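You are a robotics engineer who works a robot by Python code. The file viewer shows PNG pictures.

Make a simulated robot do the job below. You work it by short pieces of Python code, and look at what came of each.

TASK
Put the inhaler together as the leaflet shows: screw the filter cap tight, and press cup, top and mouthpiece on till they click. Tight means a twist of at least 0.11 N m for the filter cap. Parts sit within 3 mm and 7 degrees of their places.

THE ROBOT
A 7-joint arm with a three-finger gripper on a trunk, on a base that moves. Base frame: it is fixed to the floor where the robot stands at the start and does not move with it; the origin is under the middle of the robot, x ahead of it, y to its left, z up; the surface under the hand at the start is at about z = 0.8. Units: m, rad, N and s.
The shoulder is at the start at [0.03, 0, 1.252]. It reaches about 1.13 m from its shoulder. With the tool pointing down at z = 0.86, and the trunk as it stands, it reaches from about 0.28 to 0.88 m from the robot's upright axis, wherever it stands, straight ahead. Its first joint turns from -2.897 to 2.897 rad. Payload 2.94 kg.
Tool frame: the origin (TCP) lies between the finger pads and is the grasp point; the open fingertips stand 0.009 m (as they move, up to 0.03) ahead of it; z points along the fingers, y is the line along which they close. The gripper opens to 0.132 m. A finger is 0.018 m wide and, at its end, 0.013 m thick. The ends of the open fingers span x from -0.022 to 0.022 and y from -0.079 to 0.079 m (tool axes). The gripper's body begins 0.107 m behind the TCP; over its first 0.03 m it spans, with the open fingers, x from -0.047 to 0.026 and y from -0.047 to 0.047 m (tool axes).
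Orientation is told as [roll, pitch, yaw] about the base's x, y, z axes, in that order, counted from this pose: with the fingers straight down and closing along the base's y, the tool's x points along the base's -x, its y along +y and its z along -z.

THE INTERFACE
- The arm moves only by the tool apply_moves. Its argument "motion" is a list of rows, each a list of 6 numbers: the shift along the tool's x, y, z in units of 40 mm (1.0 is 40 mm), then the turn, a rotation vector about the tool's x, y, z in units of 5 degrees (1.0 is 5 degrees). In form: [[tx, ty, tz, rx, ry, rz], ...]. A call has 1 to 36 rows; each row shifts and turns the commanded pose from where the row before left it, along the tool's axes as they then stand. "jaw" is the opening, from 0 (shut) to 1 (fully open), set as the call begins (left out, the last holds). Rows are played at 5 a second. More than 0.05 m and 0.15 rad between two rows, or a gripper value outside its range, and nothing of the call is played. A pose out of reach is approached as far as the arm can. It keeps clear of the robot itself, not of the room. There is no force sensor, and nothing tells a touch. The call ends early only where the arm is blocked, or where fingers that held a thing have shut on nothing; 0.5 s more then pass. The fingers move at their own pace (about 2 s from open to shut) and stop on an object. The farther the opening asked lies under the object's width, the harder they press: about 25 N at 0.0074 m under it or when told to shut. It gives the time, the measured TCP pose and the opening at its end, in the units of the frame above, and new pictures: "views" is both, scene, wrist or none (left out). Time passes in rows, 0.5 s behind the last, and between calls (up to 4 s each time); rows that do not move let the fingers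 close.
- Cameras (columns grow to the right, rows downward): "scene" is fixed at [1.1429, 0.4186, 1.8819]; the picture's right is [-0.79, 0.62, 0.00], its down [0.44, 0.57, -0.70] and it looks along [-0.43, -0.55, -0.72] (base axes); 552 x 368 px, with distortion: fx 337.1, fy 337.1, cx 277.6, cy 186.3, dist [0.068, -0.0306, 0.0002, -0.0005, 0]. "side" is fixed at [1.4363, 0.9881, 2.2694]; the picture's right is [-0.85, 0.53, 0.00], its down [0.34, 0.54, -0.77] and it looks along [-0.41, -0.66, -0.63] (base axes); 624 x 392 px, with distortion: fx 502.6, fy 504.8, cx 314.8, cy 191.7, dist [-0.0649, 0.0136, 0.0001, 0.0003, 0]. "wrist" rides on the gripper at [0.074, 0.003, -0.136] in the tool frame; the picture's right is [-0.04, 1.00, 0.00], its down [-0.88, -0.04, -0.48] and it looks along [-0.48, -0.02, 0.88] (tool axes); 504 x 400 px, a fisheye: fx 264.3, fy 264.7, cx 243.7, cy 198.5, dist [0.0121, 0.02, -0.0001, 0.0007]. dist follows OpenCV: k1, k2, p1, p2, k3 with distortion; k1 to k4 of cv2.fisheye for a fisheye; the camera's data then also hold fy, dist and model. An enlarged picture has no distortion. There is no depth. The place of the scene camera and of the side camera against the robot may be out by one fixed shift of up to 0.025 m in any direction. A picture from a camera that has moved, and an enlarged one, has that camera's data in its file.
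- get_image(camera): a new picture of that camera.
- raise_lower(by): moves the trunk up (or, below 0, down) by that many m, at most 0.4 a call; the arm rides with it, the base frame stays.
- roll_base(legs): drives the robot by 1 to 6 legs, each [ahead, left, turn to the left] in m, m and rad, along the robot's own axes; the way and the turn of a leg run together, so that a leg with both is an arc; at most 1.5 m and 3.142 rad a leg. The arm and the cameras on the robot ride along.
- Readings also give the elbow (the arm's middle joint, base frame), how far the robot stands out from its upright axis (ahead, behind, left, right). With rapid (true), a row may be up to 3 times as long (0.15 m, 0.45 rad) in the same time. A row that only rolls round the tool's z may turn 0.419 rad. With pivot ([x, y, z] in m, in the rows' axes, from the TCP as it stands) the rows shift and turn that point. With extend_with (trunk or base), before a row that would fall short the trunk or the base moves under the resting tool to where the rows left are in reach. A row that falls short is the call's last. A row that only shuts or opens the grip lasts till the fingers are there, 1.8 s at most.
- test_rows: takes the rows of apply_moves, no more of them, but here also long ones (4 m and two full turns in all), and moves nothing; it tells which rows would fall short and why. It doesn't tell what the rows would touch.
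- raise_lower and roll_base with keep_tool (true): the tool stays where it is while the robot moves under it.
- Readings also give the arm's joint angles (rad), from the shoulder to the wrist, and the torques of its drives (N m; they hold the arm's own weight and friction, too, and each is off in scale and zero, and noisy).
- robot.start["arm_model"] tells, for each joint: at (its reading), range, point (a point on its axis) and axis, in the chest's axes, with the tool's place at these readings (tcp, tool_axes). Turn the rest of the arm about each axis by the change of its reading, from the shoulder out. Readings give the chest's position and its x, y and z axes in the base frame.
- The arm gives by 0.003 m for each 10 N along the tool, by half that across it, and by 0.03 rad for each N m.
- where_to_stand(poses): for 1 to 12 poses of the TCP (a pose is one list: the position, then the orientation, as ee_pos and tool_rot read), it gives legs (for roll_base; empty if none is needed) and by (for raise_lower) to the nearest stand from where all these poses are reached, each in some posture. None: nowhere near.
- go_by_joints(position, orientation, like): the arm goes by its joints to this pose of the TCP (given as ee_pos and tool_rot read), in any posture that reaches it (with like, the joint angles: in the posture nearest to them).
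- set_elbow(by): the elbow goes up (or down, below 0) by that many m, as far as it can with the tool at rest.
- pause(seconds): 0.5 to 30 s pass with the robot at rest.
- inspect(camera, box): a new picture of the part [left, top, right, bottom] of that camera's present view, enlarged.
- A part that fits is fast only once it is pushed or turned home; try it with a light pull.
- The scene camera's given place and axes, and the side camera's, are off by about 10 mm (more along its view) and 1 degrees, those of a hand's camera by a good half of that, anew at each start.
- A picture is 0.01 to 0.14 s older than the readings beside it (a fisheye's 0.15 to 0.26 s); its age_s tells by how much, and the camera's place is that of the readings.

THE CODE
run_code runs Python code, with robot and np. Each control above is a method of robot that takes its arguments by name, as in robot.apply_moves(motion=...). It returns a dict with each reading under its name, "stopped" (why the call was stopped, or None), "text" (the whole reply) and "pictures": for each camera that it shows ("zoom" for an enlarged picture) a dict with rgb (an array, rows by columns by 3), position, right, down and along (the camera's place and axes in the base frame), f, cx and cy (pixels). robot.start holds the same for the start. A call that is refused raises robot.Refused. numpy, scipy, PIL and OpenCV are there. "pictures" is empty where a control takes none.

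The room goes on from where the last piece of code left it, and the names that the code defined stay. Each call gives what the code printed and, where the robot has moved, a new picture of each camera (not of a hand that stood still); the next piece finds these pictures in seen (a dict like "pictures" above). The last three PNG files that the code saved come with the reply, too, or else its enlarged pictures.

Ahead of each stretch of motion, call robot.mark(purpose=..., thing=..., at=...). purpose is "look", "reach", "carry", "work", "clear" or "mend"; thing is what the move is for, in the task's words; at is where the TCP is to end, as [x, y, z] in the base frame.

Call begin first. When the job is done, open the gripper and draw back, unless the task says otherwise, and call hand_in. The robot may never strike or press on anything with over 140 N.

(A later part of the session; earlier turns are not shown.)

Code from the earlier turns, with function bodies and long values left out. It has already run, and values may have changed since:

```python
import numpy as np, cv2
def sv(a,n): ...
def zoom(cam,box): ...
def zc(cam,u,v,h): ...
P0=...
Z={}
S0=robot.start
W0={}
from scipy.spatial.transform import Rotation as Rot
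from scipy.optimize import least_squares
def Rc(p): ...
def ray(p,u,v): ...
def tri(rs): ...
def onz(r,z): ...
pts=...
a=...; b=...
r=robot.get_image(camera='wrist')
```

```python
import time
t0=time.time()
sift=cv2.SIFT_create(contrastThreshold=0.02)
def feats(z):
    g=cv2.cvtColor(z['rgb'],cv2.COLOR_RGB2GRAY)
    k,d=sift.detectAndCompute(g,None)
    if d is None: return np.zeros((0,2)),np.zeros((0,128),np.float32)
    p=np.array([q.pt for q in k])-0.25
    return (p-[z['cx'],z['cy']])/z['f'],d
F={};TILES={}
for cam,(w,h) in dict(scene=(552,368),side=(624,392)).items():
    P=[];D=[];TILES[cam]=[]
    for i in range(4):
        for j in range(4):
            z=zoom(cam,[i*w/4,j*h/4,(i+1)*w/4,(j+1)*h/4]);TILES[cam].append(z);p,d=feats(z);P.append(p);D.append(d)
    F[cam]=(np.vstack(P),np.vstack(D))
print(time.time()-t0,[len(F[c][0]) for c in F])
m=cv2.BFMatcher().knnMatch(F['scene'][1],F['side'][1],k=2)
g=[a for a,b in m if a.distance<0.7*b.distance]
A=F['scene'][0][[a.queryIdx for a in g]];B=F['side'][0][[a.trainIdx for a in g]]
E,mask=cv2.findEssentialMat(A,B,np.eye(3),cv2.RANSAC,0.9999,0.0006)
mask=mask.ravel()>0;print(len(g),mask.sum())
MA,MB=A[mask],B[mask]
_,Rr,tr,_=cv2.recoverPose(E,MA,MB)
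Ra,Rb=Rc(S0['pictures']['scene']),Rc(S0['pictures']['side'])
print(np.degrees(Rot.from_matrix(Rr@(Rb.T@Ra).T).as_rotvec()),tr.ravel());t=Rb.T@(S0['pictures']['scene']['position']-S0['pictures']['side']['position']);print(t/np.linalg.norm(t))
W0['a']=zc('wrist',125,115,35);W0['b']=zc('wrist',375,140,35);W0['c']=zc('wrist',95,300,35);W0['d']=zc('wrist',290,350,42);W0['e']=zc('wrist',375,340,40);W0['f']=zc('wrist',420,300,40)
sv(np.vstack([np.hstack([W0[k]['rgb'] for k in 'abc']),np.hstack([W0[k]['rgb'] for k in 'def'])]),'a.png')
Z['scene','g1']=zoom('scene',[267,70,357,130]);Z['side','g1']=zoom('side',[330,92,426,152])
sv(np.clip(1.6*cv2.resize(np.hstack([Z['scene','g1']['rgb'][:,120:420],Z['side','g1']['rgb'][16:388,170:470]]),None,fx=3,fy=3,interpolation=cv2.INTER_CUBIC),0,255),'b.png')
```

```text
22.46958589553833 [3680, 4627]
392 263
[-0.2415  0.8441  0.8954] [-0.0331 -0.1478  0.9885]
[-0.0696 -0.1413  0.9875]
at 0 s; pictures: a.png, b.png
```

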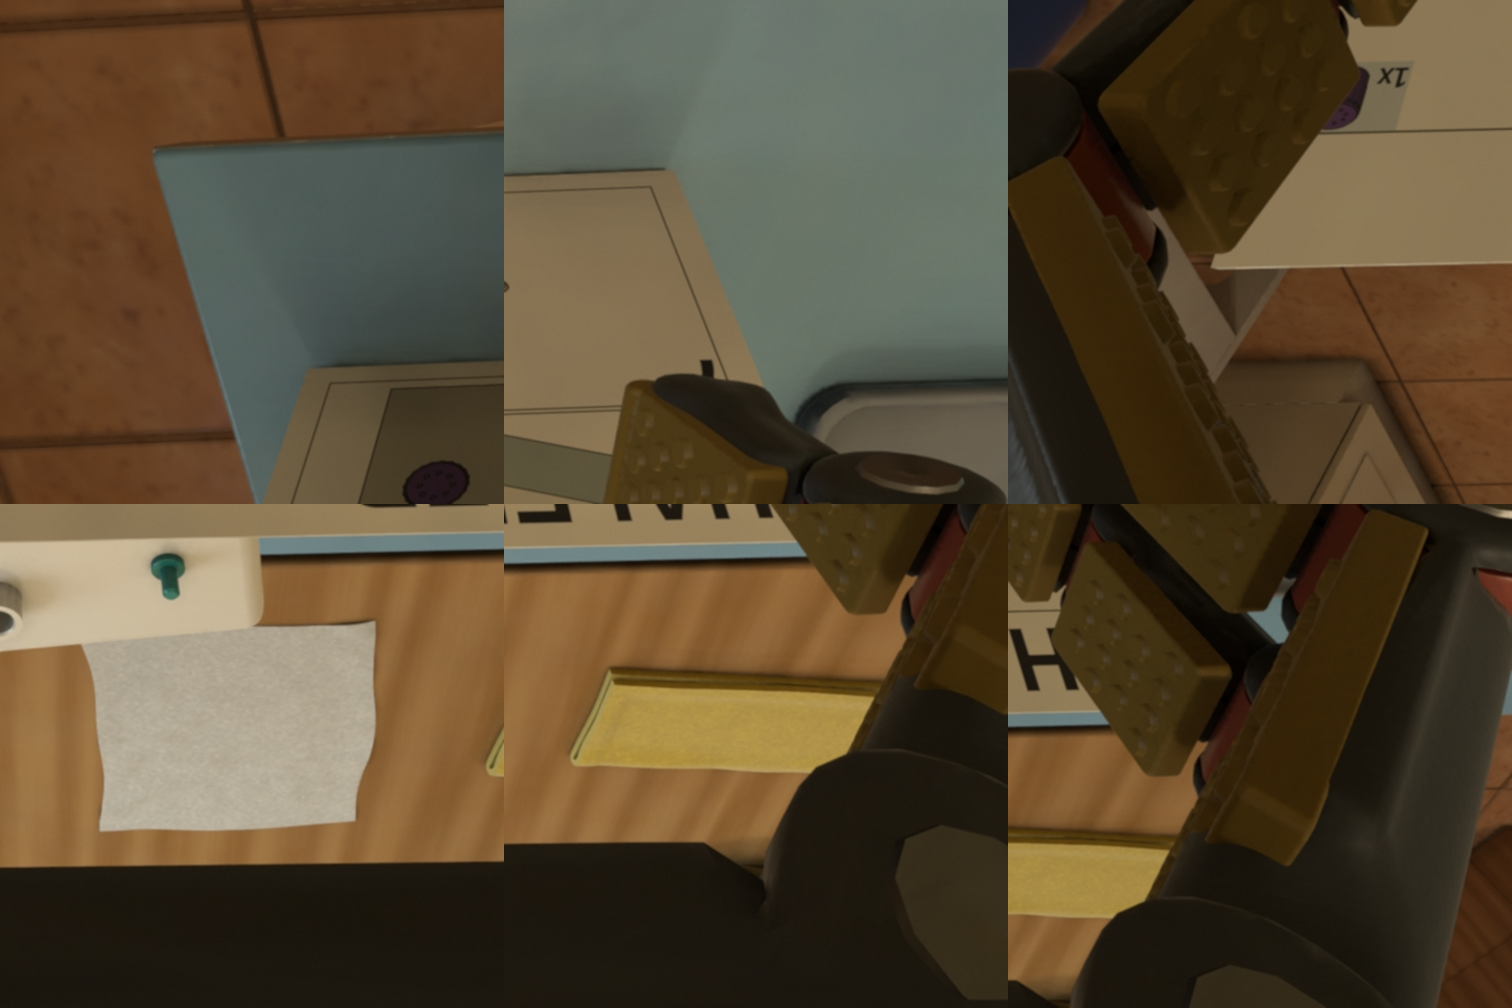

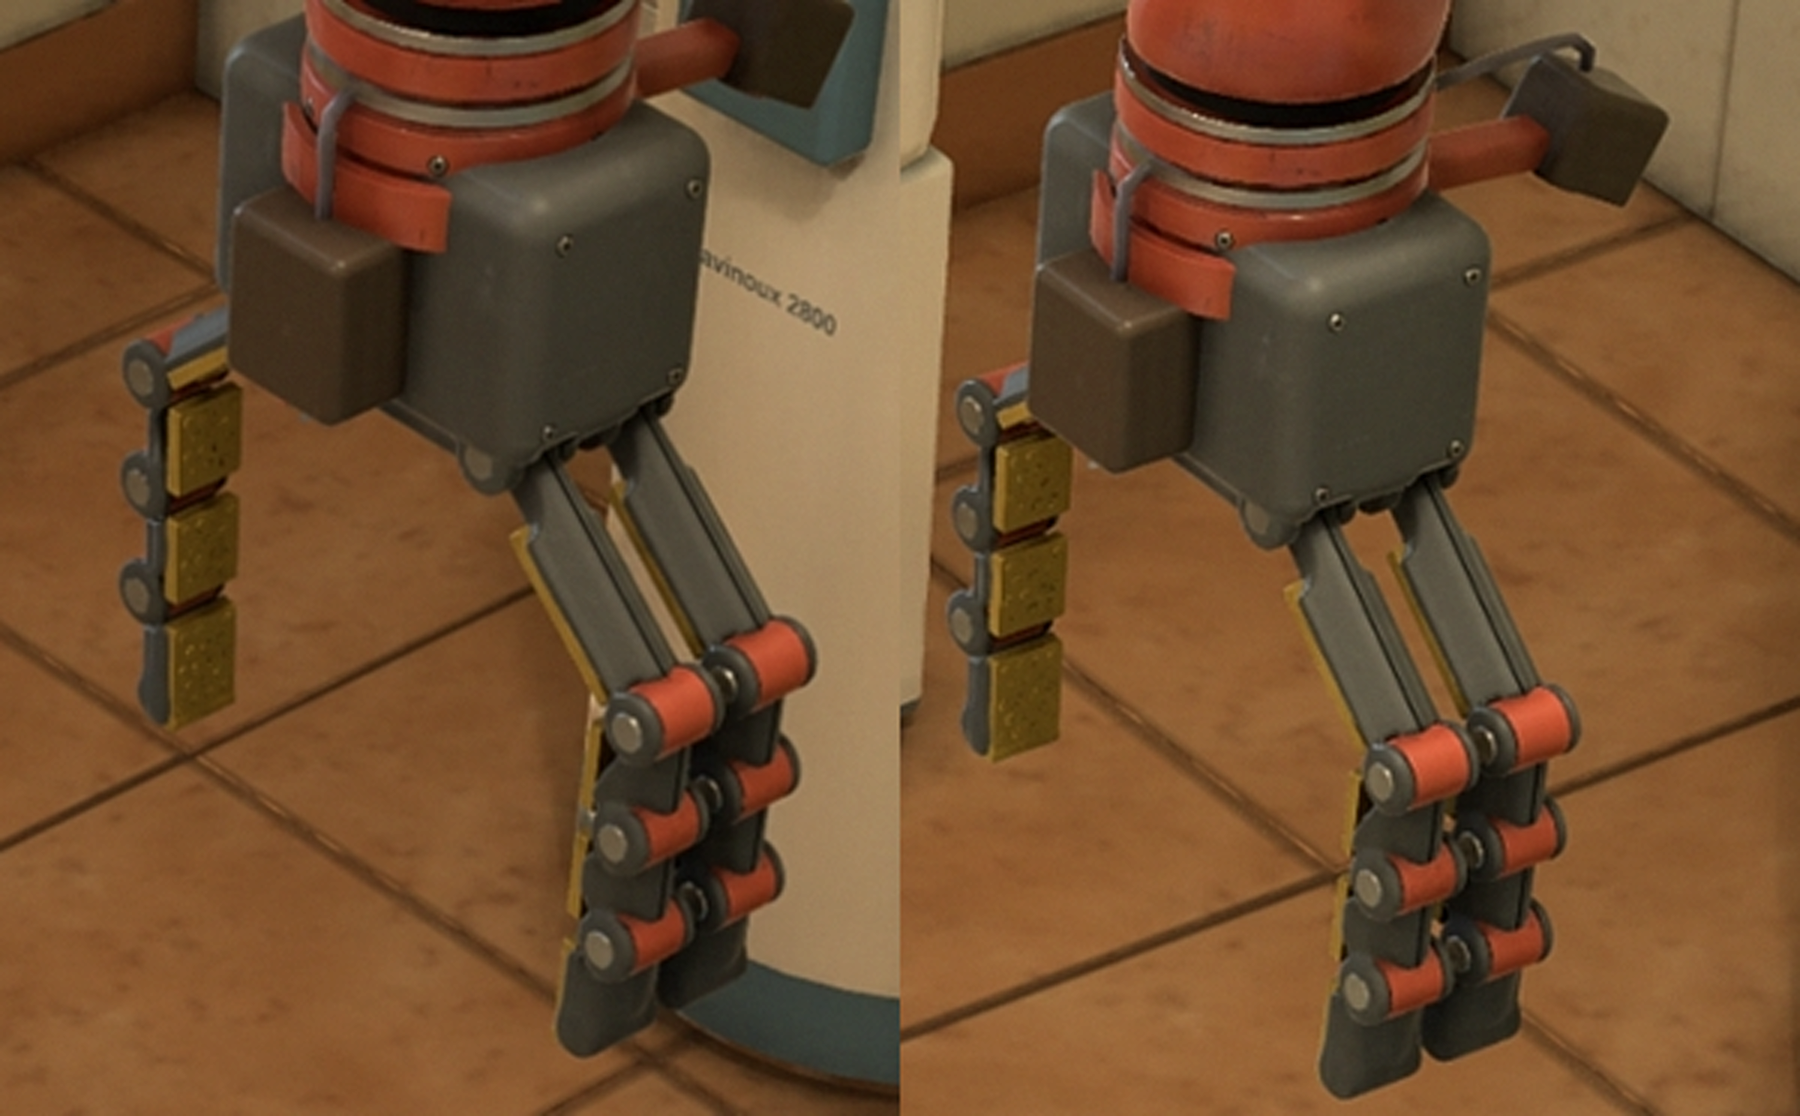

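```python
Z['scene','pap']=zoom('scene',[95,243,239,339]);Z['side','pap']=zoom('side',[170,248,282,318])
sv(cv2.resize(np.hstack([Z['scene','pap']['rgb'],Z['side','pap']['rgb'][:372]]),None,fx=1.6,fy=1.6,interpolation=cv2.INTER_CUBIC),'b.png')
W0['t1']=zc('wrist',122,215,40);W0['t2']=zc('wrist',375,205,52)
sv(np.clip(2.2*cv2.resize(np.hstack([W0['t1']['rgb'],W0['t2']['rgb']]),None,fx=1.6,fy=1.6,interpolation=cv2.INTER_CUBIC),0,255),'a.png')
```

```text
at 0 s; pictures: b.png, a.png
```

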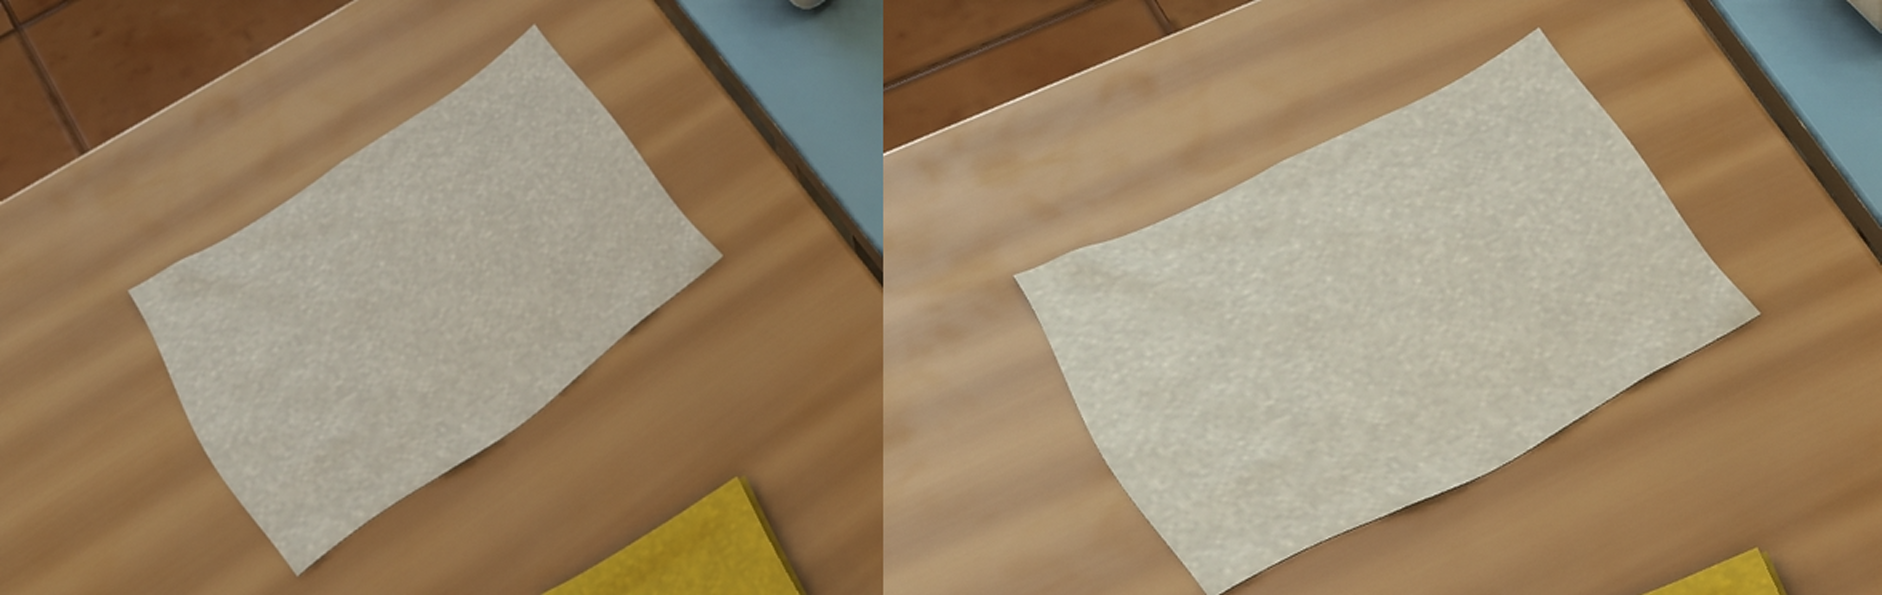

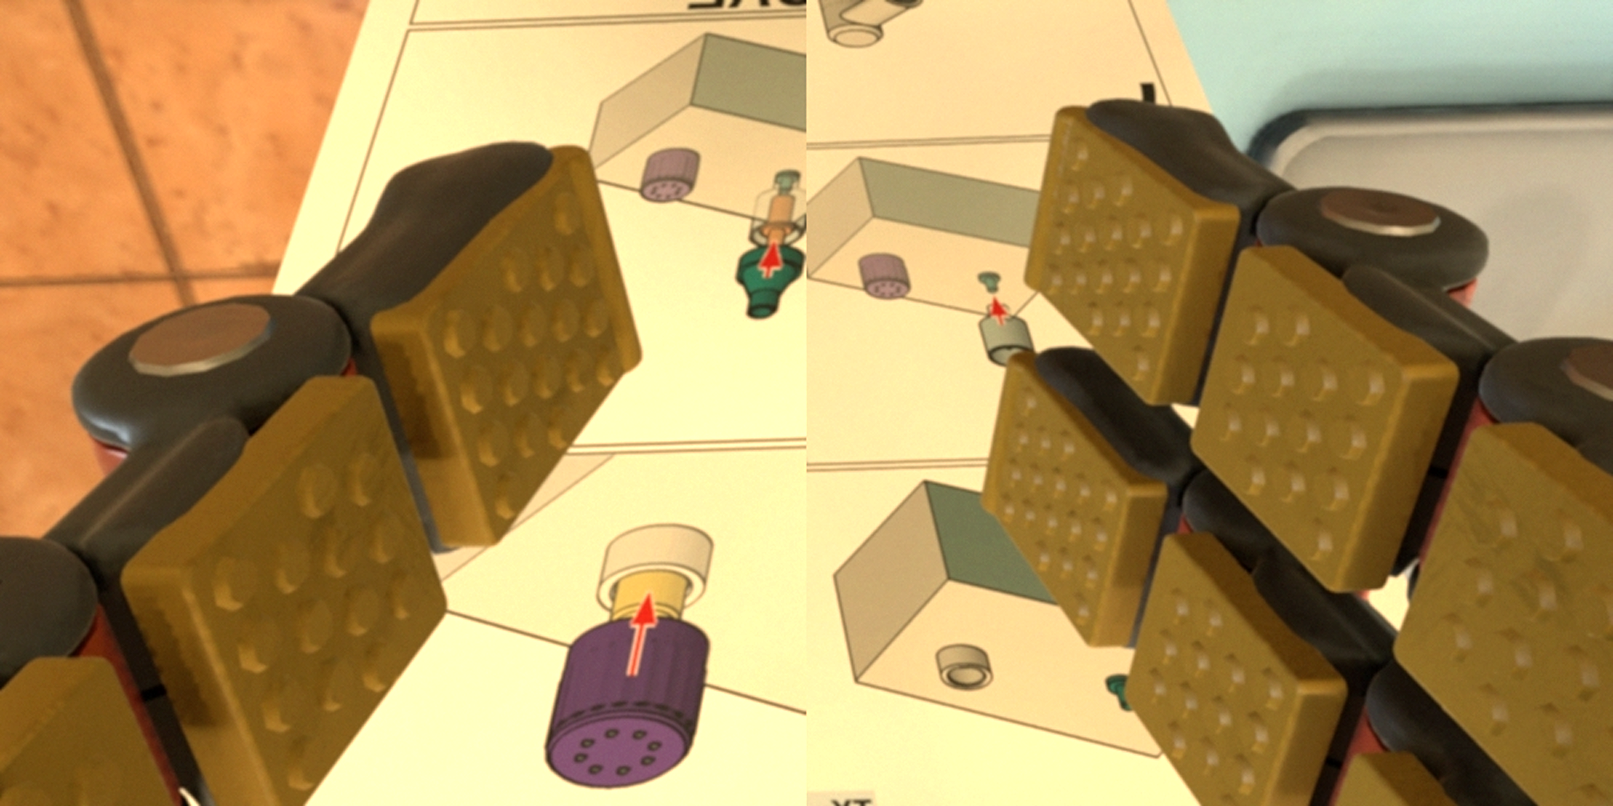

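```python
R0=np.diag([-1.,1,-1])
def Rt(rpy): return Rot.from_euler('xyz',rpy).as_matrix()@R0
def rv(v): return Rot.from_rotvec(v).as_matrix()
ST={0:(np.array(S0['ee_pos']),Rt(S0['tool_rot']))}
w=S0['pictures']['wrist']
MT=ST[0][1].T@(w['position']-ST[0][0]);MR=ST[0][1].T@Rc(w);print(MT,MR.T)
NOM={c:(np.array(S0['pictures'][c]['position']),Rc(S0['pictures'][c])) for c in('scene','side')};NOM['wrist']=(MT,MR)
OBS=[] # cam, stop, name, xy, sigma
def add(cam,k,name,z,u,v,s=1.,off=(0,0),px=1.):
    u=(u+.5)/s-.5+off[0];v=(v+.5)/s-.5+off[1]
    OBS.append((cam,k,name,np.array([(u-z['cx'])/z['f'],(v-z['cy'])/z['f']]),max(px/z['f'],0.0002)))
for n,(a,b) in pts.items(): add('scene',0,n,Z['scene',n],*a);add('side',0,n,Z['side',n],*b)
for n,a,b,c in [('sock',(295,149),(1194-828,139),(152,262)),('spig',(469,246),(1361-828,243),(345,233))]:
    add('scene',0,n,Z['scene','box'],*a,1.5);add('side',0,n,Z['side','box'],*b,1.5);add('wrist',0,n,W0['box'],*c)
for n,c in [('mouth',(923-504,257)),('filt',(945-504,318))]: add('wrist',0,n,W0['tray'],*c,px=1.5)
for n,a,b,c in [('p1',(128,291),(1014,276),(100,831)),('p2',(298,576),(1213,599),(355,821)),('p3',(722,256),(1760,313),(376,621)),('p4',(535,24),(1539,27),None)]:
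    add('scene',0,n,Z['scene','pap'],*a,1.6);add('side',0,n,Z['side','pap'],*b,1.6,(-552,0))
    if c: add('wrist',0,n,W0['d'],*c,1,(0,-504))
for n,a,b,c in [('l1',(356,57),(1313,61),('c',1212-1008,267)),('l2',(768,434),(1722,497),('b',671-504,171)),('l3',(672,302),(1600,319),None),('l4',(616,540),(1540,583),None),('l5',(341,286),(1277,309),None),('tb1',(27,428),(931,420),None)]:
    add('scene',0,n,Z['scene','leaf'],*a,1.6);add('side',0,n,Z['side','leaf'],*b,1.6,(-552,0))
    if c: add('wrist',0,n,W0[c[0]],*c[1:],px=4)
add('scene',0,'tb2',Z['scene','leaf'],515,173,1.6);add('wrist',0,'tb2',W0['a'],154,150,px=3)
for n,a,b in [('T_s1',(565,245),(1337,321)),('T_s2',(694,187),(1471,275)),('T_s3',(549,431),(1322,495)),('T_s4',(675,375),(1455,449)),('T_s5',(437,165),(1224,240)),('T_a',(175,730),(995,763)),('T_b',(235,700),(1060,738))]:
    add('scene',0,n,Z['scene','g1'],*a,3,(120,0),.7);add('side',0,n,Z['side','g1'],*b,3,(170-300,16),.7)
add('wrist',0,'T_b',W0['t1'],587,148,1.6,px=3);add('wrist',0,'T_a',W0['t1'],643,358,1.6,px=3)
for n,c in [('T_c',(1056,108)),('T_d',(1024,281)),('T_e',(1008,355)),('T_f',(981,505))]: add('wrist',0,n,W0['t2'],*c,1.6,(-504,0),3)
PRI={'T_a':([-.009,-.066,.009],.001),'T_b':([.009,-.066,.009],.001),'T_c':([.022,.066,.009],.001),'T_d':([.004,.066,.009],.001),'T_e':([-.004,.066,.009],.001),'T_f':([-.022,.066,.009],.001),
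'T_s1':([-.018,.047,-.15],.02),'T_s2':([.018,.047,-.15],.02),'T_s3':([-.018,.047,-.115],.02),'T_s4':([.018,.047,-.115],.02),'T_s5':([-.02,.02,-.17],.03)}
def extra(X):
    e=[]
    for a,b in [('T_s1','T_s2'),('T_s3','T_s4'),('T_a','T_b'),('T_c','T_f'),('T_d','T_e')]:
        e+=list((X[a]*[-1,1,1]-X[b])/1e-4)
    e+=list((X['T_s1']-X['T_s3'])[:2]/1e-4);e.append((X['T_s1'][1]-.0475)/.001)
    e+=list((X['T_a']*[1,-1,1]-X['T_c'])[1:]/2e-4);e+=list((X['T_d']-X['T_c'])[1:]/1e-4)
    e+=[(X['tb1'][2]-X['tb2'][2])/.002,(X['l4'][2]-X['l5'][2])/.001,(X['l4'][2]-.002-X['tb1'][2])/.002,(X['tb1'][2]-.8)/.015]
    return e
SOL={'cam':{c:np.zeros(6) for c in NOM},'X':{},'st':{}}
def campose(c,k=None,sol=None):
    sol=sol or SOL;d=sol['cam'][c];t,R=NOM[c][0]+d[:3],NOM[c][1]@rv(d[3:])
    if c=='wrist' and k is not None:
        p,Q=toolpose(k,sol);return p+Q@t,Q@R
    return t,R
def toolpose(k,sol=None):
    sol=sol or SOL;d=sol['st'].get(k,np.zeros(6));return ST[k][0]+d[:3],rv(d[3:])@ST[k][1]
SP,SR=.0007,.002
def BA(verbose=True):
    global SOL,COV
    from collections import Counter
    cnt=Counter(o[2] for o in OBS);names=[n for n in cnt if cnt[n]>1 or n in PRI];obs=[o for o in OBS if o[2] in names]
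    ks=sorted({o[1] for o in obs if o[0]=='wrist' or o[2].startswith('T_')});cams=list(NOM)
    x0=[SOL['cam'][c] for c in cams]+[SOL['st'].get(k,np.zeros(6)) for k in ks]
    for n in names:
        if n in SOL['X']: x0.append(SOL['X'][n])
        elif n in PRI: x0.append(PRI[n][0])
        else:
            rs=[]
            for c,k,m,xy,s in obs:
                if m==n:
                    t,R=campose(c,k);d=R@np.r_[xy,1];d/=np.linalg.norm(d)
                    if n.startswith('T_'): p,Q=toolpose(k);t=Q.T@(t-p);d=Q.T@d
                    rs.append((t,d))
            x0.append(tri(rs)[0])
    x0=np.concatenate(x0);o1=18+6*len(ks)
    def un(x): return {'cam':{c:x[6*i:6*i+6] for i,c in enumerate(cams)},'st':{k:x[18+6*i:24+6*i] for i,k in enumerate(ks)},'X':{n:x[o1+3*i:o1+3*i+3] for i,n in enumerate(names)}}
    ci=np.array([cams.index(o[0]) for o in obs]);ki=np.array([ks.index(o[1]) if o[1] in ks else 0 for o in obs]);ni=np.array([names.index(o[2]) for o in obs])
    isT=np.array([o[2].startswith('T_') for o in obs]);isW=ci==cams.index('wrist');XY=np.array([o[3] for o in obs]);SG=np.array([o[4] for o in obs])
    P_=np.array([ST[k][0] for k in ks]);Q_=np.array([ST[k][1] for k in ks]);a1=np.c_[MA,np.ones(len(MA))];b1=np.c_[MB,np.ones(len(MB))]
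    def f(x):
        s=un(x);st=x[18:o1].reshape(-1,6);P=(P_+st[:,:3])[ki];Q=(rv(st[:,3:])@Q_)[ki];X=x[o1:].reshape(-1,3)[ni]
        X=np.where(isT[:,None],P+np.einsum('nij,nj->ni',Q,X),X)
        X=np.where(isW[:,None],np.einsum('nji,nj->ni',Q,X-P),X)
        cp=[campose(c,None,s) for c in cams];T=np.array([c[0] for c in cp])[ci];R=np.array([c[1] for c in cp])[ci]
        Y=np.einsum('nji,nj->ni',R,X-T);e=[((Y[:,:2]/Y[:,2:]-XY)/SG[:,None]).ravel()]
        (ta,Ra),(tb,Rb)=cp[0],cp[1];t=ta-tb;E=Rb.T@np.array([[0,-t[2],t[1]],[t[2],0,-t[0]],[-t[1],t[0],0]])@Ra
        l=a1@E.T;m=b1@E;e.append((l*b1).sum(1)/np.sqrt((l[:,:2]**2).sum(1)+(m[:,:2]**2).sum(1))/.0004)
        for c in cams: e.append(s['cam'][c]/([.005]*3+[.01]*3 if c=='wrist' else [.018]*3+[.015]*3))
        e.append((st/([SP]*3+[SR]*3)).ravel())
        for n in PRI:
            if n in names: e.append((s['X'][n]-PRI[n][0])/PRI[n][1])
        e.append(extra(s['X']));return np.concatenate(e)
    r=least_squares(f,x0,x_scale=1e-3,max_nfev=15);r=least_squares(f,r.x,loss='soft_l1',f_scale=2,x_scale=1e-3,max_nfev=30)
    SOL=un(r.x);COV=un(np.sqrt(np.diag(np.linalg.inv(r.jac.T@r.jac))))
    e=r.fun[:2*len(obs)].reshape(-1,2)
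    print('rms',np.sqrt((e**2).mean()),'bad',[(o[0],o[1],o[2],q.round(1)) for o,q in zip(obs,e) if np.abs(q).max()>3])
    if verbose:
        for c in cams: print(c,SOL['cam'][c],COV['cam'][c])
        for n in names:
            if verbose is True or n in verbose: print(n,SOL['X'][n],COV['X'][n])
BA()
```

```text
[ 0.0744  0.0028 -0.1341] [[-0.0431  0.9991  0.0001]
 [-0.878  -0.0379 -0.4772]
 [-0.4767 -0.0207  0.8788]]
rms 0.3290979654806301 bad []
scene [-0.0107  0.0079 -0.0012 -0.0073  0.0092  0.0137] [0.007  0.0056 0.0064 0.0044 0.0033 0.0044]
side [ 0.0117  0.0048  0.003  -0.0029 -0.0055 -0.0021] [0.0104 0.0089 0.0097 0.0044 0.0033 0.0044]
wrist [-0.0026 -0.0017  0.0069  0.001  -0.001  -0.0079] [0.0007 0.001  0.001  0.0043 0.0055 0.0024]
cap [ 0.6499 -0.0595  0.833 ] [0.0029 0.0032 0.0038]
cup [ 0.5228 -0.0193  0.8582] [0.0027 0.0031 0.0036]
baf [0.6344 0.1013 0.8572] [0.0031 0.0036 0.0038]
mouth [0.5055 0.2234 0.837 ] [0.0029 0.0039 0.0037]
filt [0.558  0.28   0.8266] [0.0033 0.0043 0.004 ]
top [0.6598 0.2605 0.854 ] [0.0035 0.0043 0.0042]
sock [ 0.7911 -0.4081  0.8954] [0.0028 0.0025 0.0027]
spig [ 0.7653 -0.3148  0.8994] [0.0027 0.0024 0.0026]
p1 [ 1.2153 -0.346   0.7986] [0.0051 0.0043 0.0045]
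p2 [ 1.2065 -0.1423  0.7981] [0.0052 0.0044 0.0047]
p3 [ 0.9496 -0.1578  0.7981] [0.0039 0.0036 0.0038]
p4 [ 0.9571 -0.3627  0.7965] [0.004  0.006  0.0068]
l1 [ 0.5004 -0.5823  1.0625] [0.0016 0.0019 0.0017]
l2 [ 0.3491 -0.1613  0.8011] [0.002  0.0022 0.0027]
l3 [ 0.4995 -0.1606  1.0629] [0.0074 0.0079 0.0094]
l4 [ 0.5401 -0.1601  0.7987] [0.0034 0.0035 0.004 ]
l5 [ 0.5417 -0.5831  0.7988] [0.0031 0.0048 0.0041]
tb1 [ 0.8822 -0.6115  0.7967] [0.0036 0.0055 0.0036]
tb2 [ 0.2851 -0.6148  0.7964] [0.002  0.0029 0.0033]
T_s1 [-0.0169  0.0473 -0.1605] [0.0002 0.0008 0.0013]
T_s2 [ 0.0169  0.0473 -0.1605] [0.0002 0.0008 0.0013]
T_s3 [-0.0169  0.0473 -0.1203] [0.0002 0.0008 0.0011]
T_s4 [ 0.0169  0.0473 -0.1202] [0.0002 0.0008 0.0011]
T_s5 [-0.0257  0.0203 -0.1686] [0.0038 0.0043 0.0034]
T_a [-0.0089 -0.0659  0.009 ] [0.0002 0.0004 0.0004]
T_b [ 0.0089 -0.0659  0.009 ] [0.0002 0.0004 0.0004]
T_c [0.022  0.0659 0.009 ] [0.0003 0.0004 0.0004]
T_d [0.0041 0.0659 0.009 ] [0.0003 0.0004 0.0004]
T_e [-0.0041  0.0659  0.009 ] [0.0003 0.0004 0.0004]
T_f [-0.022   0.0659  0.009 ] [0.0003 0.0004 0.0004]
at 0 s; pictures: none, as the robot has not moved
```

```python
def cray(c,k,z,u,v):
    t,R=campose(c,k);d=R@np.array([(u-z['cx'])/z['f'],(v-z['cy'])/z['f'],1]);return t,d/np.linalg.norm(d)
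print('spout tip',tri([cray('scene',0,Z['scene','mouth'],192,632-372),cray('side',0,Z['side','mouth'],227,623-388),cray('wrist',0,W0['tray'],866-504,333)]))
for uv in [(282,211+8)]: print(onz(cray('scene',0,Z['scene','cap'],280,271),.8))
from scipy.interpolate import BSpline
CMD=[ST[0][0].copy(),R0.copy()];YAW=0.
def Ry(deg): return rv([0,0,np.radians(deg)])@R0
def rows_from(poses,start=None):
    p,R=start or CMD;rows=[]
    for q,Q in poses:
        rows.append(list(R.T@(q-p)/.04)+list(Rot.from_matrix(R.T@Q).as_rotvec()/np.radians(5)));p,R=q,Q
    return [[float(a) for a in r] for r in rows]
def plan(ctrl,dyaw=0.,v=.04,wmax=.13,tilt=None,turn=(0,1),nmin=2):
    """smooth path from the commanded pose over B-spline control points"""
    C=np.array([CMD[0]]+[np.array(c,float) for c in ctrl]);k=min(2,len(C)-1)
    t=np.r_[[0]*k,np.linspace(0,1,len(C)-k+1),[1]*k];P=BSpline(t,C,k)(np.linspace(0,1,600))
    s=np.r_[0,np.cumsum(np.linalg.norm(np.diff(P,axis=0),axis=1))]+np.linspace(0,1e-9,600);L=s[-1];a=np.radians(dyaw)
    tilt=np.zeros(3) if tilt is None else np.array(tilt)
    for n in range(nmin,80):
        i=np.arange(n);wt=np.minimum(1,np.minimum((i+1)/3,(n-i)/4));u=np.cumsum(wt)/wt.sum()
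        g=np.clip((u-turn[0])/(turn[1]-turn[0]),0,1)
        if L*wt.max()/wt.sum()<=v and abs(a)*np.diff(np.r_[0,g]).max()<=wmax: break
    return [(np.array([np.interp(x*L,s,P[:,j]) for j in range(3)]),rv(tilt*y)@rv([0,0,a*y])@CMD[1]) for x,y in zip(u,g)]
K=0;LOG={}
def note(r):
    global K,LAST
    K+=1;ST[K]=(np.array(r['ee_pos']),Rt(r['tool_rot']));LOG[K]=dict(r={k:v for k,v in r.items() if k!='pictures'},cmd=(CMD[0].copy(),CMD[1].copy()));LAST=r
    print(K,'t',r['time_s'],'stopped',r['stopped'],'pos',r['ee_pos'],'rot',r['tool_rot'],'gap',r['finger_gap'],'| meas-cmd mm',((ST[K][0]-CMD[0])*1e3).round(1),'mrad',(Rot.from_matrix(ST[K][1]@CMD[1].T).as_rotvec()*1e3).round(0))
    print('   q',r['joint angles'],'tau',r['joint torques'],'chest',r['chest position'])
def go(poses,gap=None,**kw):
    rows=rows_from(poses)
    if gap is not None: kw['jaw']=float(gap/.132)
    r=robot.apply_moves(motion=rows,**kw);CMD[0],CMD[1]=poses[-1][0].copy(),poses[-1][1].copy();note(r);return r
def mark(p,t,at): robot.mark(purpose=p,thing=t,at=[float(a) for a in at])
X=SOL['X']
print(robot.where_to_stand(poses=[[.791,-.408,.91,0,0,0],[.765,-.315,1.05,0,0,0],[.66,.26,.84,0,0,0]])['text'])
pl=plan([[.36,.12,1.12],[.558,.28,.98],[.558,.28,.91]],45)
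print(len(pl),robot.test_rows(motion=rows_from(pl))['text']);print(np.array([p for p,_ in pl]))
W0['base']=zc('wrist',340,60,90);sv(np.clip(W0['base']['rgb']*2.,0,255),'a.png')
```

```text
spout tip (array([0.5636, 0.2235, 0.8341]), [np.float64(0.0004962362826886563), np.float64(0.0001667149572825546), np.float64(0.00046193915622454065)])
[ 0.662  -0.0445  0.8   ]
legs: [[0.0, -0.15, 0.0]]
by: 0.0
23 every row is in reach
[[ 0.3315 -0.3595  1.1136]
 [ 0.3332 -0.3335  1.1138]
 [ 0.336  -0.2945  1.114 ]
 [ 0.3391 -0.2555  1.1139]
 [ 0.3427 -0.2166  1.1134]
 [ 0.3468 -0.1777  1.1126]
 [ 0.3513 -0.1388  1.1115]
 [ 0.3565 -0.1001  1.1098]
 [ 0.3624 -0.0615  1.1076]
 [ 0.3692 -0.0231  1.1047]
 [ 0.377   0.015   1.1011]
 [ 0.3862  0.0527  1.0964]
 [ 0.397   0.0898  1.0903]
 [ 0.4102  0.1258  1.0825]
 [ 0.4266  0.1596  1.0721]
 [ 0.4477  0.1893  1.0579]
 [ 0.4736  0.2118  1.0393]
 [ 0.4991  0.2324  1.018 ]
 [ 0.5228  0.2515  0.9935]
 [ 0.543   0.2679  0.9644]
 [ 0.5538  0.2766  0.9387]
 [ 0.5575  0.2796  0.9198]
 [ 0.558   0.28    0.91  ]]
Traceback (most recent call last):
  File "code10", line 39, in <module>
    W0['base']=zc('wrist',340,60,90);sv(np.clip(W0['base']['rgb']*2.,0,255),'a.png')
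               ~~^^^^^^^^^^^^^^^^^^^
  File "code3", line 2, in zc
    return zoom(cam,[u-h,v-h,u+h,v+h])
  File "code2", line 2, in zoom
    return robot.inspect(camera=cam,box=[int(b) for b in box])['pictures']['zoom']
           ~~~~~~~~~~~~~^^^^^^^^^^^^^^^^^^^^^^^^^^^^^^^^^^^^^^
Refused: -30 is not a number from 0 to 400
at 0 s; pictures: scene, wrist, side
```

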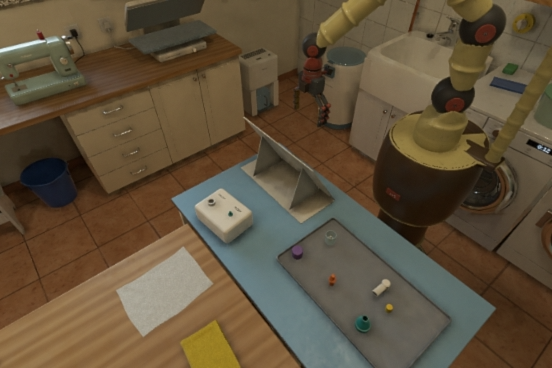

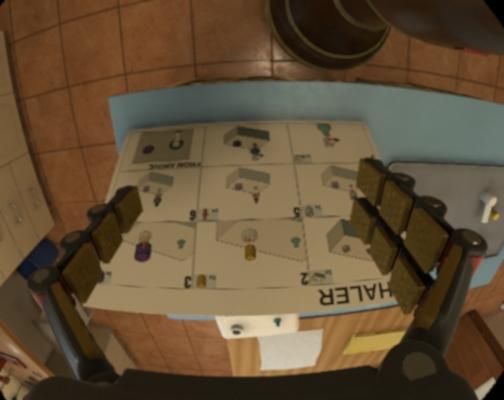

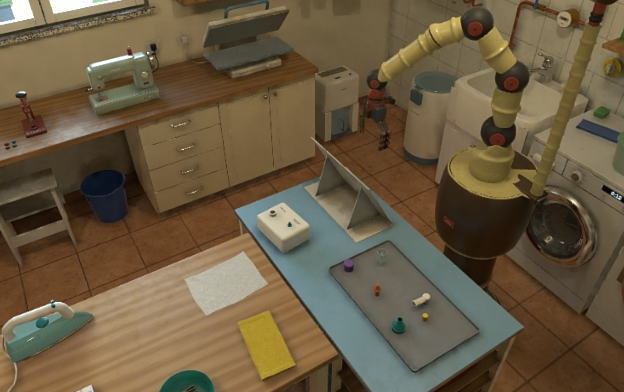

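```python
W0['above']=zc('wrist',163,146,36)
H=cv2.getPerspectiveTransform(np.float32([[569-504,144],[944-504,130],[888-504,328],[545-504,341]]),np.float32([[20,20],[700,20],[700,540],[20,540]]))
sv(np.clip(cv2.warpPerspective(np.ascontiguousarray(W0['above']['rgb'][::-1,::-1]),H,(720,560))*1.8,0,255),'a.png')
mark('reach','filter',[.558,.28,.845])
r=go(pl,gap=.046)
def wproj(k,X):
    t,R=campose('wrist',k);Y=R.T@(np.array(X)-t);w=S0['pictures']['wrist']
    rr=np.hypot(*Y[:2]);th=np.arctan2(rr,Y[2]);d=w['dist'];td=th*(1+d[0]*th**2+d[1]*th**4+d[2]*th**6+d[3]*th**8)
    return np.array([w['cx']+w['f']*td*Y[0]/rr,w['cy']+w['fy']*td*Y[1]/rr])
def fproj(c,X):
    t,R=campose(c);w=S0['pictures'][c];Y=R.T@(np.array(X)-t)
    return cv2.projectPoints(Y[None],np.zeros(3),np.zeros(3),np.array([[w['f'],0,w['cx']],[0,w['fy'],w['cy']],[0,0,1]]),w['dist'])[0].ravel()
def look(c,X,size=.05):
    """enlarged picture around a point"""
    W,H=dict(scene=(552,368),side=(624,392),wrist=(504,400))[c]
    u,v=wproj(K,X) if c=='wrist' else fproj(c,X)
    if not(0<u<W and 0<v<H): return None
    h=max(size*S0['pictures'][c]['f']/np.linalg.norm(np.array(X)-campose(c,K)[0]),14);wd=h if c=='wrist' else h*W/H
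    z=zoom(c,[max(0,u-wd),max(0,v-h),min(W,u+wd),min(H,v+h)]);z['cam']=c;z['k']=K;return z
def zproj(z,P):
    t,R=campose(z['cam'],z['k']);Y=(np.atleast_2d(P)-t)@R;return Y[:,:2]/Y[:,2:]*z['f']+[z['cx'],z['cy']]
def grid(ims,n=3,gain=1.):
    h=max(i.shape[0] for i in ims);w=max(i.shape[1] for i in ims);G=np.zeros((h*((len(ims)+n-1)//n),w*min(n,len(ims)),3))
    for j,i in enumerate(ims): G[j//n*h:j//n*h+i.shape[0],j%n*w:j%n*w+i.shape[1]]=i
    return np.clip(G*gain,0,255)
V={}
for n in ['filt','mouth','top','baf','cup','cap']:
    z=look('wrist',SOL['X'][n]-[0,0,.015],.04)
    if z: V[K,'wrist',n]=z
print(list(V));w=z=V[K,'wrist','filt'];print(ST[K][1].T@(w['position']-ST[K][0]),Rot.from_matrix(MR.T@ST[K][1].T@Rc(w)).as_rotvec())
sv(grid([z['rgb'] for z in V.values()],3,1.4),'b.png')
```

```text
1 t 5.9 stopped None pos [0.5564, 0.2799, 0.9099] rot [0.0, 0.0, 0.787] gap 0.0458 | meas-cmd mm [-1.6 -0.1 -0.1] mrad [0. 0. 2.]
   q [-0.487, 0.51, 0.62, 1.431, 0.0, 0.578, -0.298] tau [1.54, -32.7, -21.46, -9.34, -0.21, 0.13, -0.21] chest [0.0063, 0.0045, 1.2517]
[(1, 'wrist', 'filt'), (1, 'wrist', 'mouth'), (1, 'wrist', 'top'), (1, 'wrist', 'baf')]
[ 0.0732  0.0022 -0.137 ] [ 0.0031 -0.0003 -0.0005]
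at 6 s; pictures: scene, wrist, side, a.png, b.png
```

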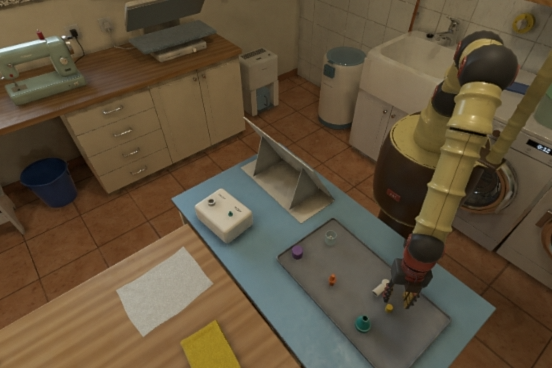

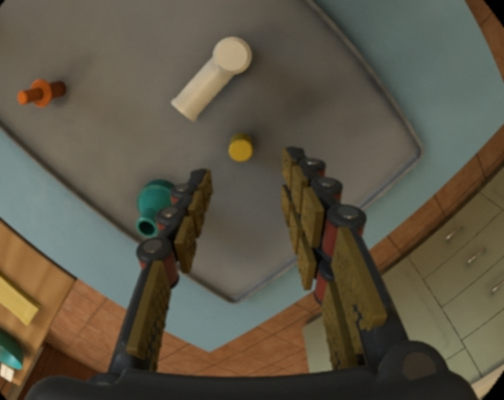

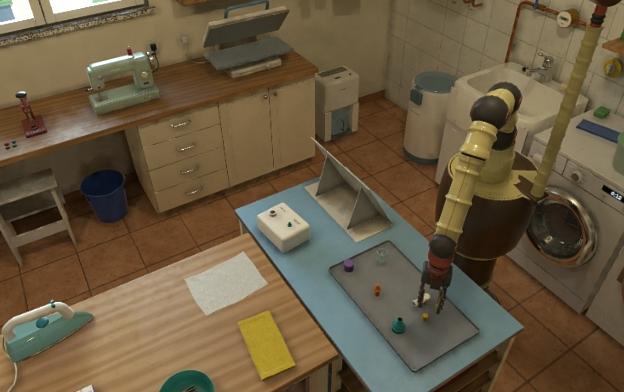

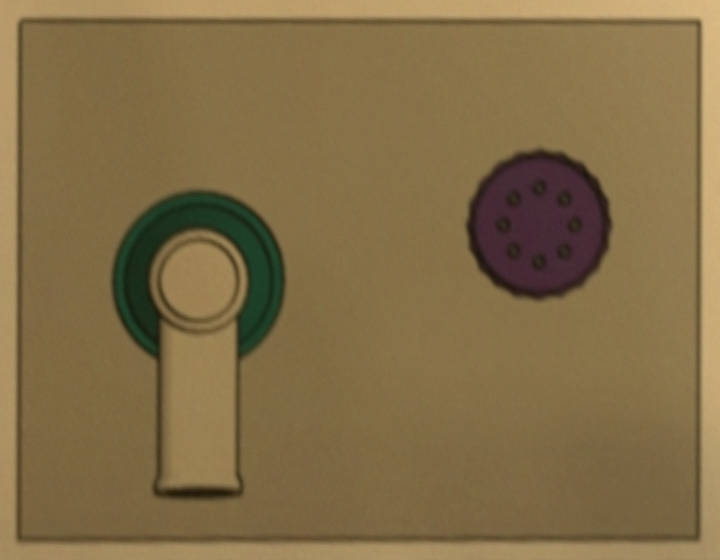

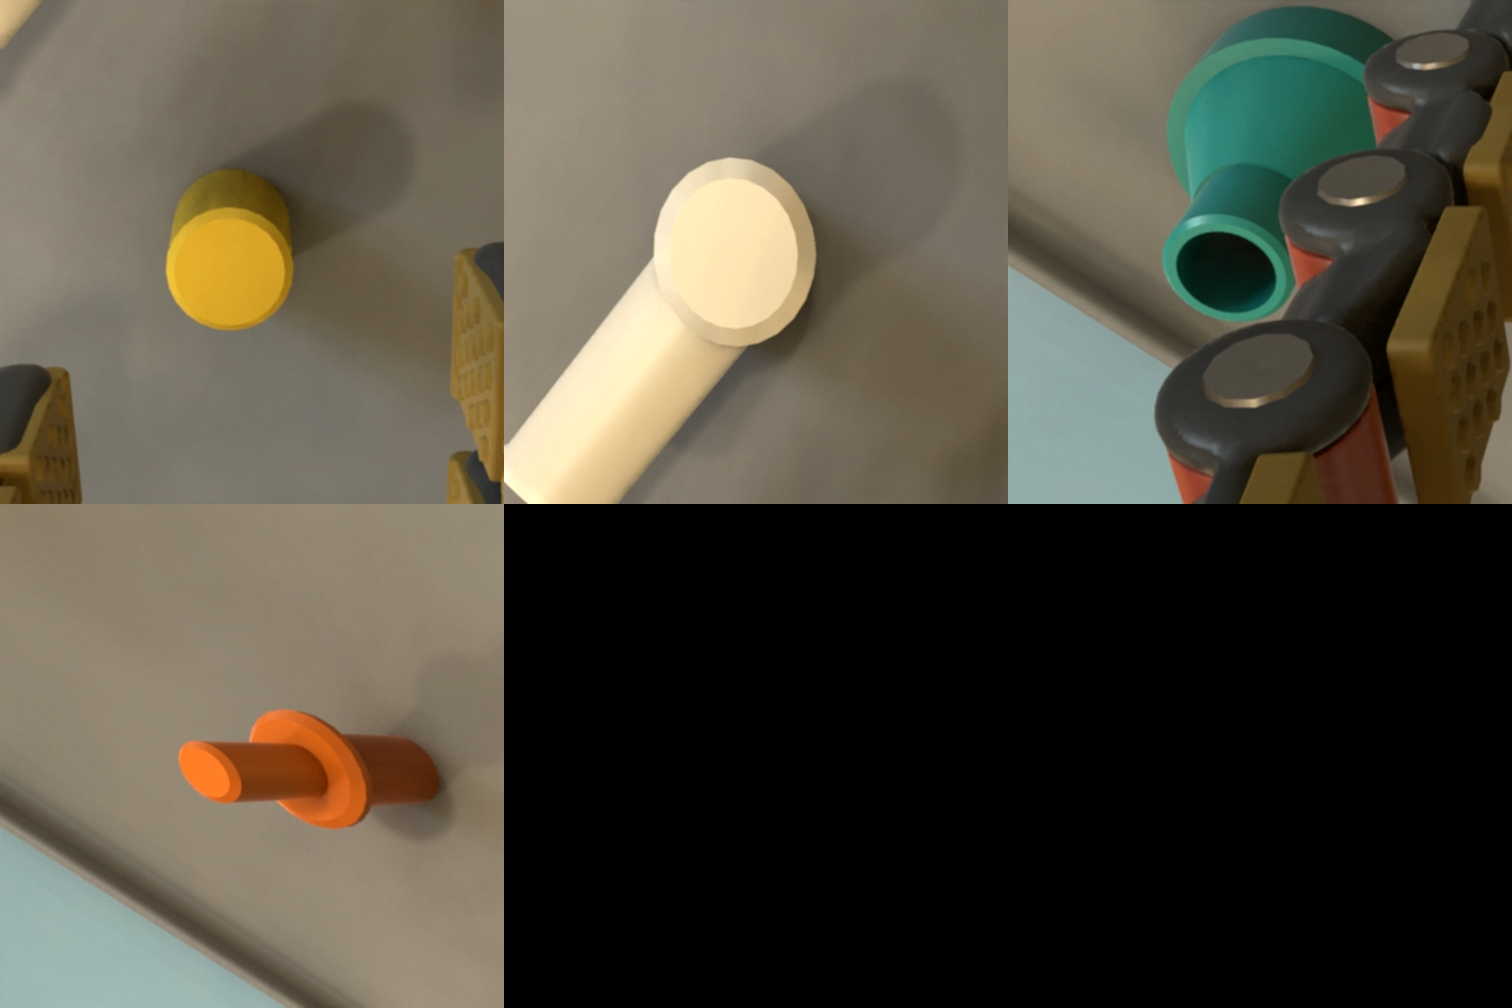

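```python
from scipy.ndimage import map_coordinates, gaussian_filter
def edges(z,p,n,w):
    if 'sm' not in z: z['sm']=gaussian_filter(z['rgb'].astype(float),(.8,.8,0))
    t=np.arange(-w-.5,w+.51,.25);q=p[:,None]+n[:,None]*t[None,:,None]
    I=np.stack([map_coordinates(z['sm'][...,c],[q[...,1],q[...,0]],order=1,mode='nearest') for c in range(3)],-1)
    G=np.linalg.norm(I[:,4:]-I[:,:-4],axis=-1);G=gaussian_filter(G,(.7,1.5),mode='nearest');t=t[2:-2];j=G.argmax(1)
    ok=(j>0)&(j<len(t)-1);return p+n*t[j][:,None],G.max(1)*ok
def circ(c,r,a,R=np.eye(3)): return np.array(c)+r*np.c_[np.cos(a),np.sin(a),0*a]@R.T
def fitc(z,c,r,uv=None,arc=(0,360),w=(3,2,1.5),fixr=False,thr=1.5):
    c=np.array(c,float)
    if uv is not None: c=onz(cray(z['cam'],z['k'],z,*uv),c[2])
    a=np.radians(np.linspace(*arc,90,endpoint=False));x=np.r_[c[:2],r]
    for ww in w:
        P=lambda x,a=a:zproj(z,circ([x[0],x[1],c[2]],r if fixr else x[2],a))
        p=P(x);t=P(x,a+.01)-p;n=np.c_[t[:,1],-t[:,0]];n/=np.linalg.norm(n,axis=1)[:,None]
        e,g=edges(z,p,n,ww);m=g>thr
        s=least_squares(lambda x:((P(x)-e)*n).sum(1)[m],x,x_scale=1e-3,loss='cauchy',f_scale=.5);x=s.x
    c=np.r_[x[:2],c[2]];z.setdefault('ov',[]).append(P(x))
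    return c,(r if fixr else x[2]),zproj(z,c)[0],np.sqrt(np.mean(s.fun**2)),m.mean()
def show(z,s=1.,gain=1.,crop=None):
    im=np.clip(cv2.resize(z['rgb'],None,fx=s,fy=s,interpolation=cv2.INTER_CUBIC)*float(gain),0,255).astype(np.uint8)
    for p in z.get('ov',[]):
        for q in p[::2]: cv2.circle(im,tuple(int(round(v*16)) for v in (q+.5)*s-.5),12,(255,0,0),-1,cv2.LINE_AA,4)
    if crop: h,w=im.shape[:2];im=im[max(0,h//2-crop):h//2+crop,max(0,w//2-crop):w//2+crop]
    return im
for (c,n),z in Z.items(): z['cam']=c;z['k']=0
for n,z in W0.items(): z['cam']='wrist';z['k']=0
RAD=dict(filt=.0087,mouth=.0113,top=.008,baf=.005,cap=.018,cup=.02,sock=.0115,spig=.0035)
def setobs(z,n,uv,px=.5,mn=.00012):
    OBS[:]=[o for o in OBS if o[:3]!=(z['cam'],z['k'],n)]
    OBS.append((z['cam'],z['k'],n,(np.array(uv)-[z['cx'],z['cy']])/z['f'],max(px/z['f'],mn)))
def obsc(z,n,uv=None,**kw):
    z['ov']=[];c,r,p,e,m=fitc(z,SOL['X'][n],RAD[n],uv,**kw);setobs(z,n,p);print(z['cam'],z['k'],n,c,'r %.2f'%(r*1e3),p.round(1),'rms %.2f use %.2f'%(e,m));return z
ims=[]
for n,uv in dict(filt=(230,272),mouth=(734-504,253),top=(1227-1008,273),baf=(205,773-504)).items():
    ims.append(show(obsc(V[1,'wrist',n],n,uv),1.5,1.3,200))
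    for i,c in enumerate(['scene','side']): ims.append(show(obsc(Z[c,n],n,pts[n][i]),2,1.5,200))
sv(grid(ims,3),'a.png')
# fuse the pose readings
NOM['wrist']=(np.array([.074,.003,-.136]),MR@rv([.0015,0,0]))
def fuse(k,z,wc=1.):
    t,R=NOM['wrist'];Q=Rc(z)@R.T;p=z['position']-Q@t
    r=S0 if k==0 else LOG[k]['r'];cp,cR=(np.array(S0['ee_pos']),R0) if k==0 else LOG[k]['cmd']
    Qe=Rt(r['tool_rot']);Qm=Rot.from_matrix([Q,Qe,cR]).mean([1,1,wc]).as_matrix()
    p=z['position']-Qm@t;pm=(p+r['ee_pos'])/2
    print('fuse',k,'cam-cmd',((p-cp)*1e3).round(1),'ee-cmd',((r['ee_pos']-cp)*1e3).round(1),'rot',(Rot.from_matrix(Q@cR.T).as_rotvec()*1e3).round(1),(Rot.from_matrix(Qe@cR.T).as_rotvec()*1e3).round(1))
    ST[k]=(pm,Qm)
fuse(0,W0['box']);fuse(1,V[1,'wrist','filt'])
BA(['filt','mouth','top','baf','sock','spig','tb1'])
p,Q=toolpose(1)
V[1,'wrist','f']=look('wrist',p+Q@[0,0,.025],.04);V[1,'scene','f']=look('scene',p+Q@[0,0,-.06],.09);V[1,'side','f']=look('side',p+Q@[0,0,-.06],.095)
sv(grid([show(V[1,'wrist','f'],1.8,2),show(V[1,'side','f'],2.4,1.8,455)],2),'b.png')
```

```text
wrist 1 filt [0.5579 0.2747 0.8266] r 8.56 [229.1 272.4] rms 0.13 use 0.98
scene 0 filt [0.5577 0.2801 0.8266] r 8.74 [284.9 182.3] rms 0.36 use 0.73
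side 0 filt [0.5577 0.2798 0.8266] r 8.65 [316.2 170.2] rms 0.28 use 0.83
wrist 1 mouth [0.5054 0.2174 0.837 ] r 11.06 [228.9 255.3] rms 0.13 use 1.00
scene 0 mouth [0.505  0.2232 0.837 ] r 11.17 [327.5 134.7] rms 0.38 use 1.00
side 0 mouth [0.5052 0.2229 0.837 ] r 11.11 [376.7 144.2] rms 0.41 use 0.77
wrist 1 top [0.6587 0.2545 0.854 ] r 7.93 [217.9 272.5] rms 0.04 use 1.00
scene 0 top [0.6599 0.2604 0.854 ] r 7.96 [312.1 133.1] rms 0.05 use 1.00
side 0 top [0.66   0.2607 0.854 ] r 7.96 [334.3 113.4] rms 0.06 use 1.00
wrist 1 baf [0.6339 0.0958 0.8572] r 4.83 [204.  268.3] rms 0.30 use 0.83
scene 0 baf [0.634  0.1011 0.8572] r 5.00 [290.4 133.9] rms 0.44 use 0.82
side 0 baf [0.6341 0.1011 0.8572] r 4.92 [321.7 129. ] rms 0.28 use 0.84
fuse 0 cam-cmd [-0.2 -0.2 -1.8] ee-cmd [0. 0. 0.] rot [ 0.9  1.5 -0. ] [ 1.  3. -0.]
fuse 1 cam-cmd [-0.5 -0.2  0.9] ee-cmd [-1.6 -0.1 -0.1] rot [-1.5  0.9  1.9] [0.  0.  1.6]
rms 0.3500099881883079 bad []
scene [-0.0163 -0.0003 -0.0063 -0.0085  0.0097  0.0159] [0.0033 0.0026 0.0029 0.0023 0.0027 0.0018]
side [ 0.0042 -0.0081 -0.004  -0.004  -0.0049  0.0002] [0.0051 0.0037 0.0045 0.0022 0.0026 0.0021]
wrist [-0.0025 -0.0013  0.0091  0.0002 -0.0035 -0.0067] [0.0006 0.0004 0.0008 0.0031 0.0022 0.0018]
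sock [ 0.7882 -0.4093  0.8969] [0.0012 0.0011 0.0016]
spig [ 0.7627 -0.3166  0.9009] [0.0011 0.001  0.0015]
mouth [0.5057 0.2179 0.839 ] [0.0008 0.0007 0.0013]
filt [0.5579 0.2744 0.8286] [0.0008 0.0008 0.0012]
tb1 [ 0.8778 -0.613   0.7974] [0.0019 0.0041 0.0034]
top [0.6587 0.2543 0.8546] [0.0009 0.0008 0.0012]
baf [0.6331 0.0964 0.8586] [0.0008 0.0007 0.0011]
at 6 s; pictures: a.png, b.png
```

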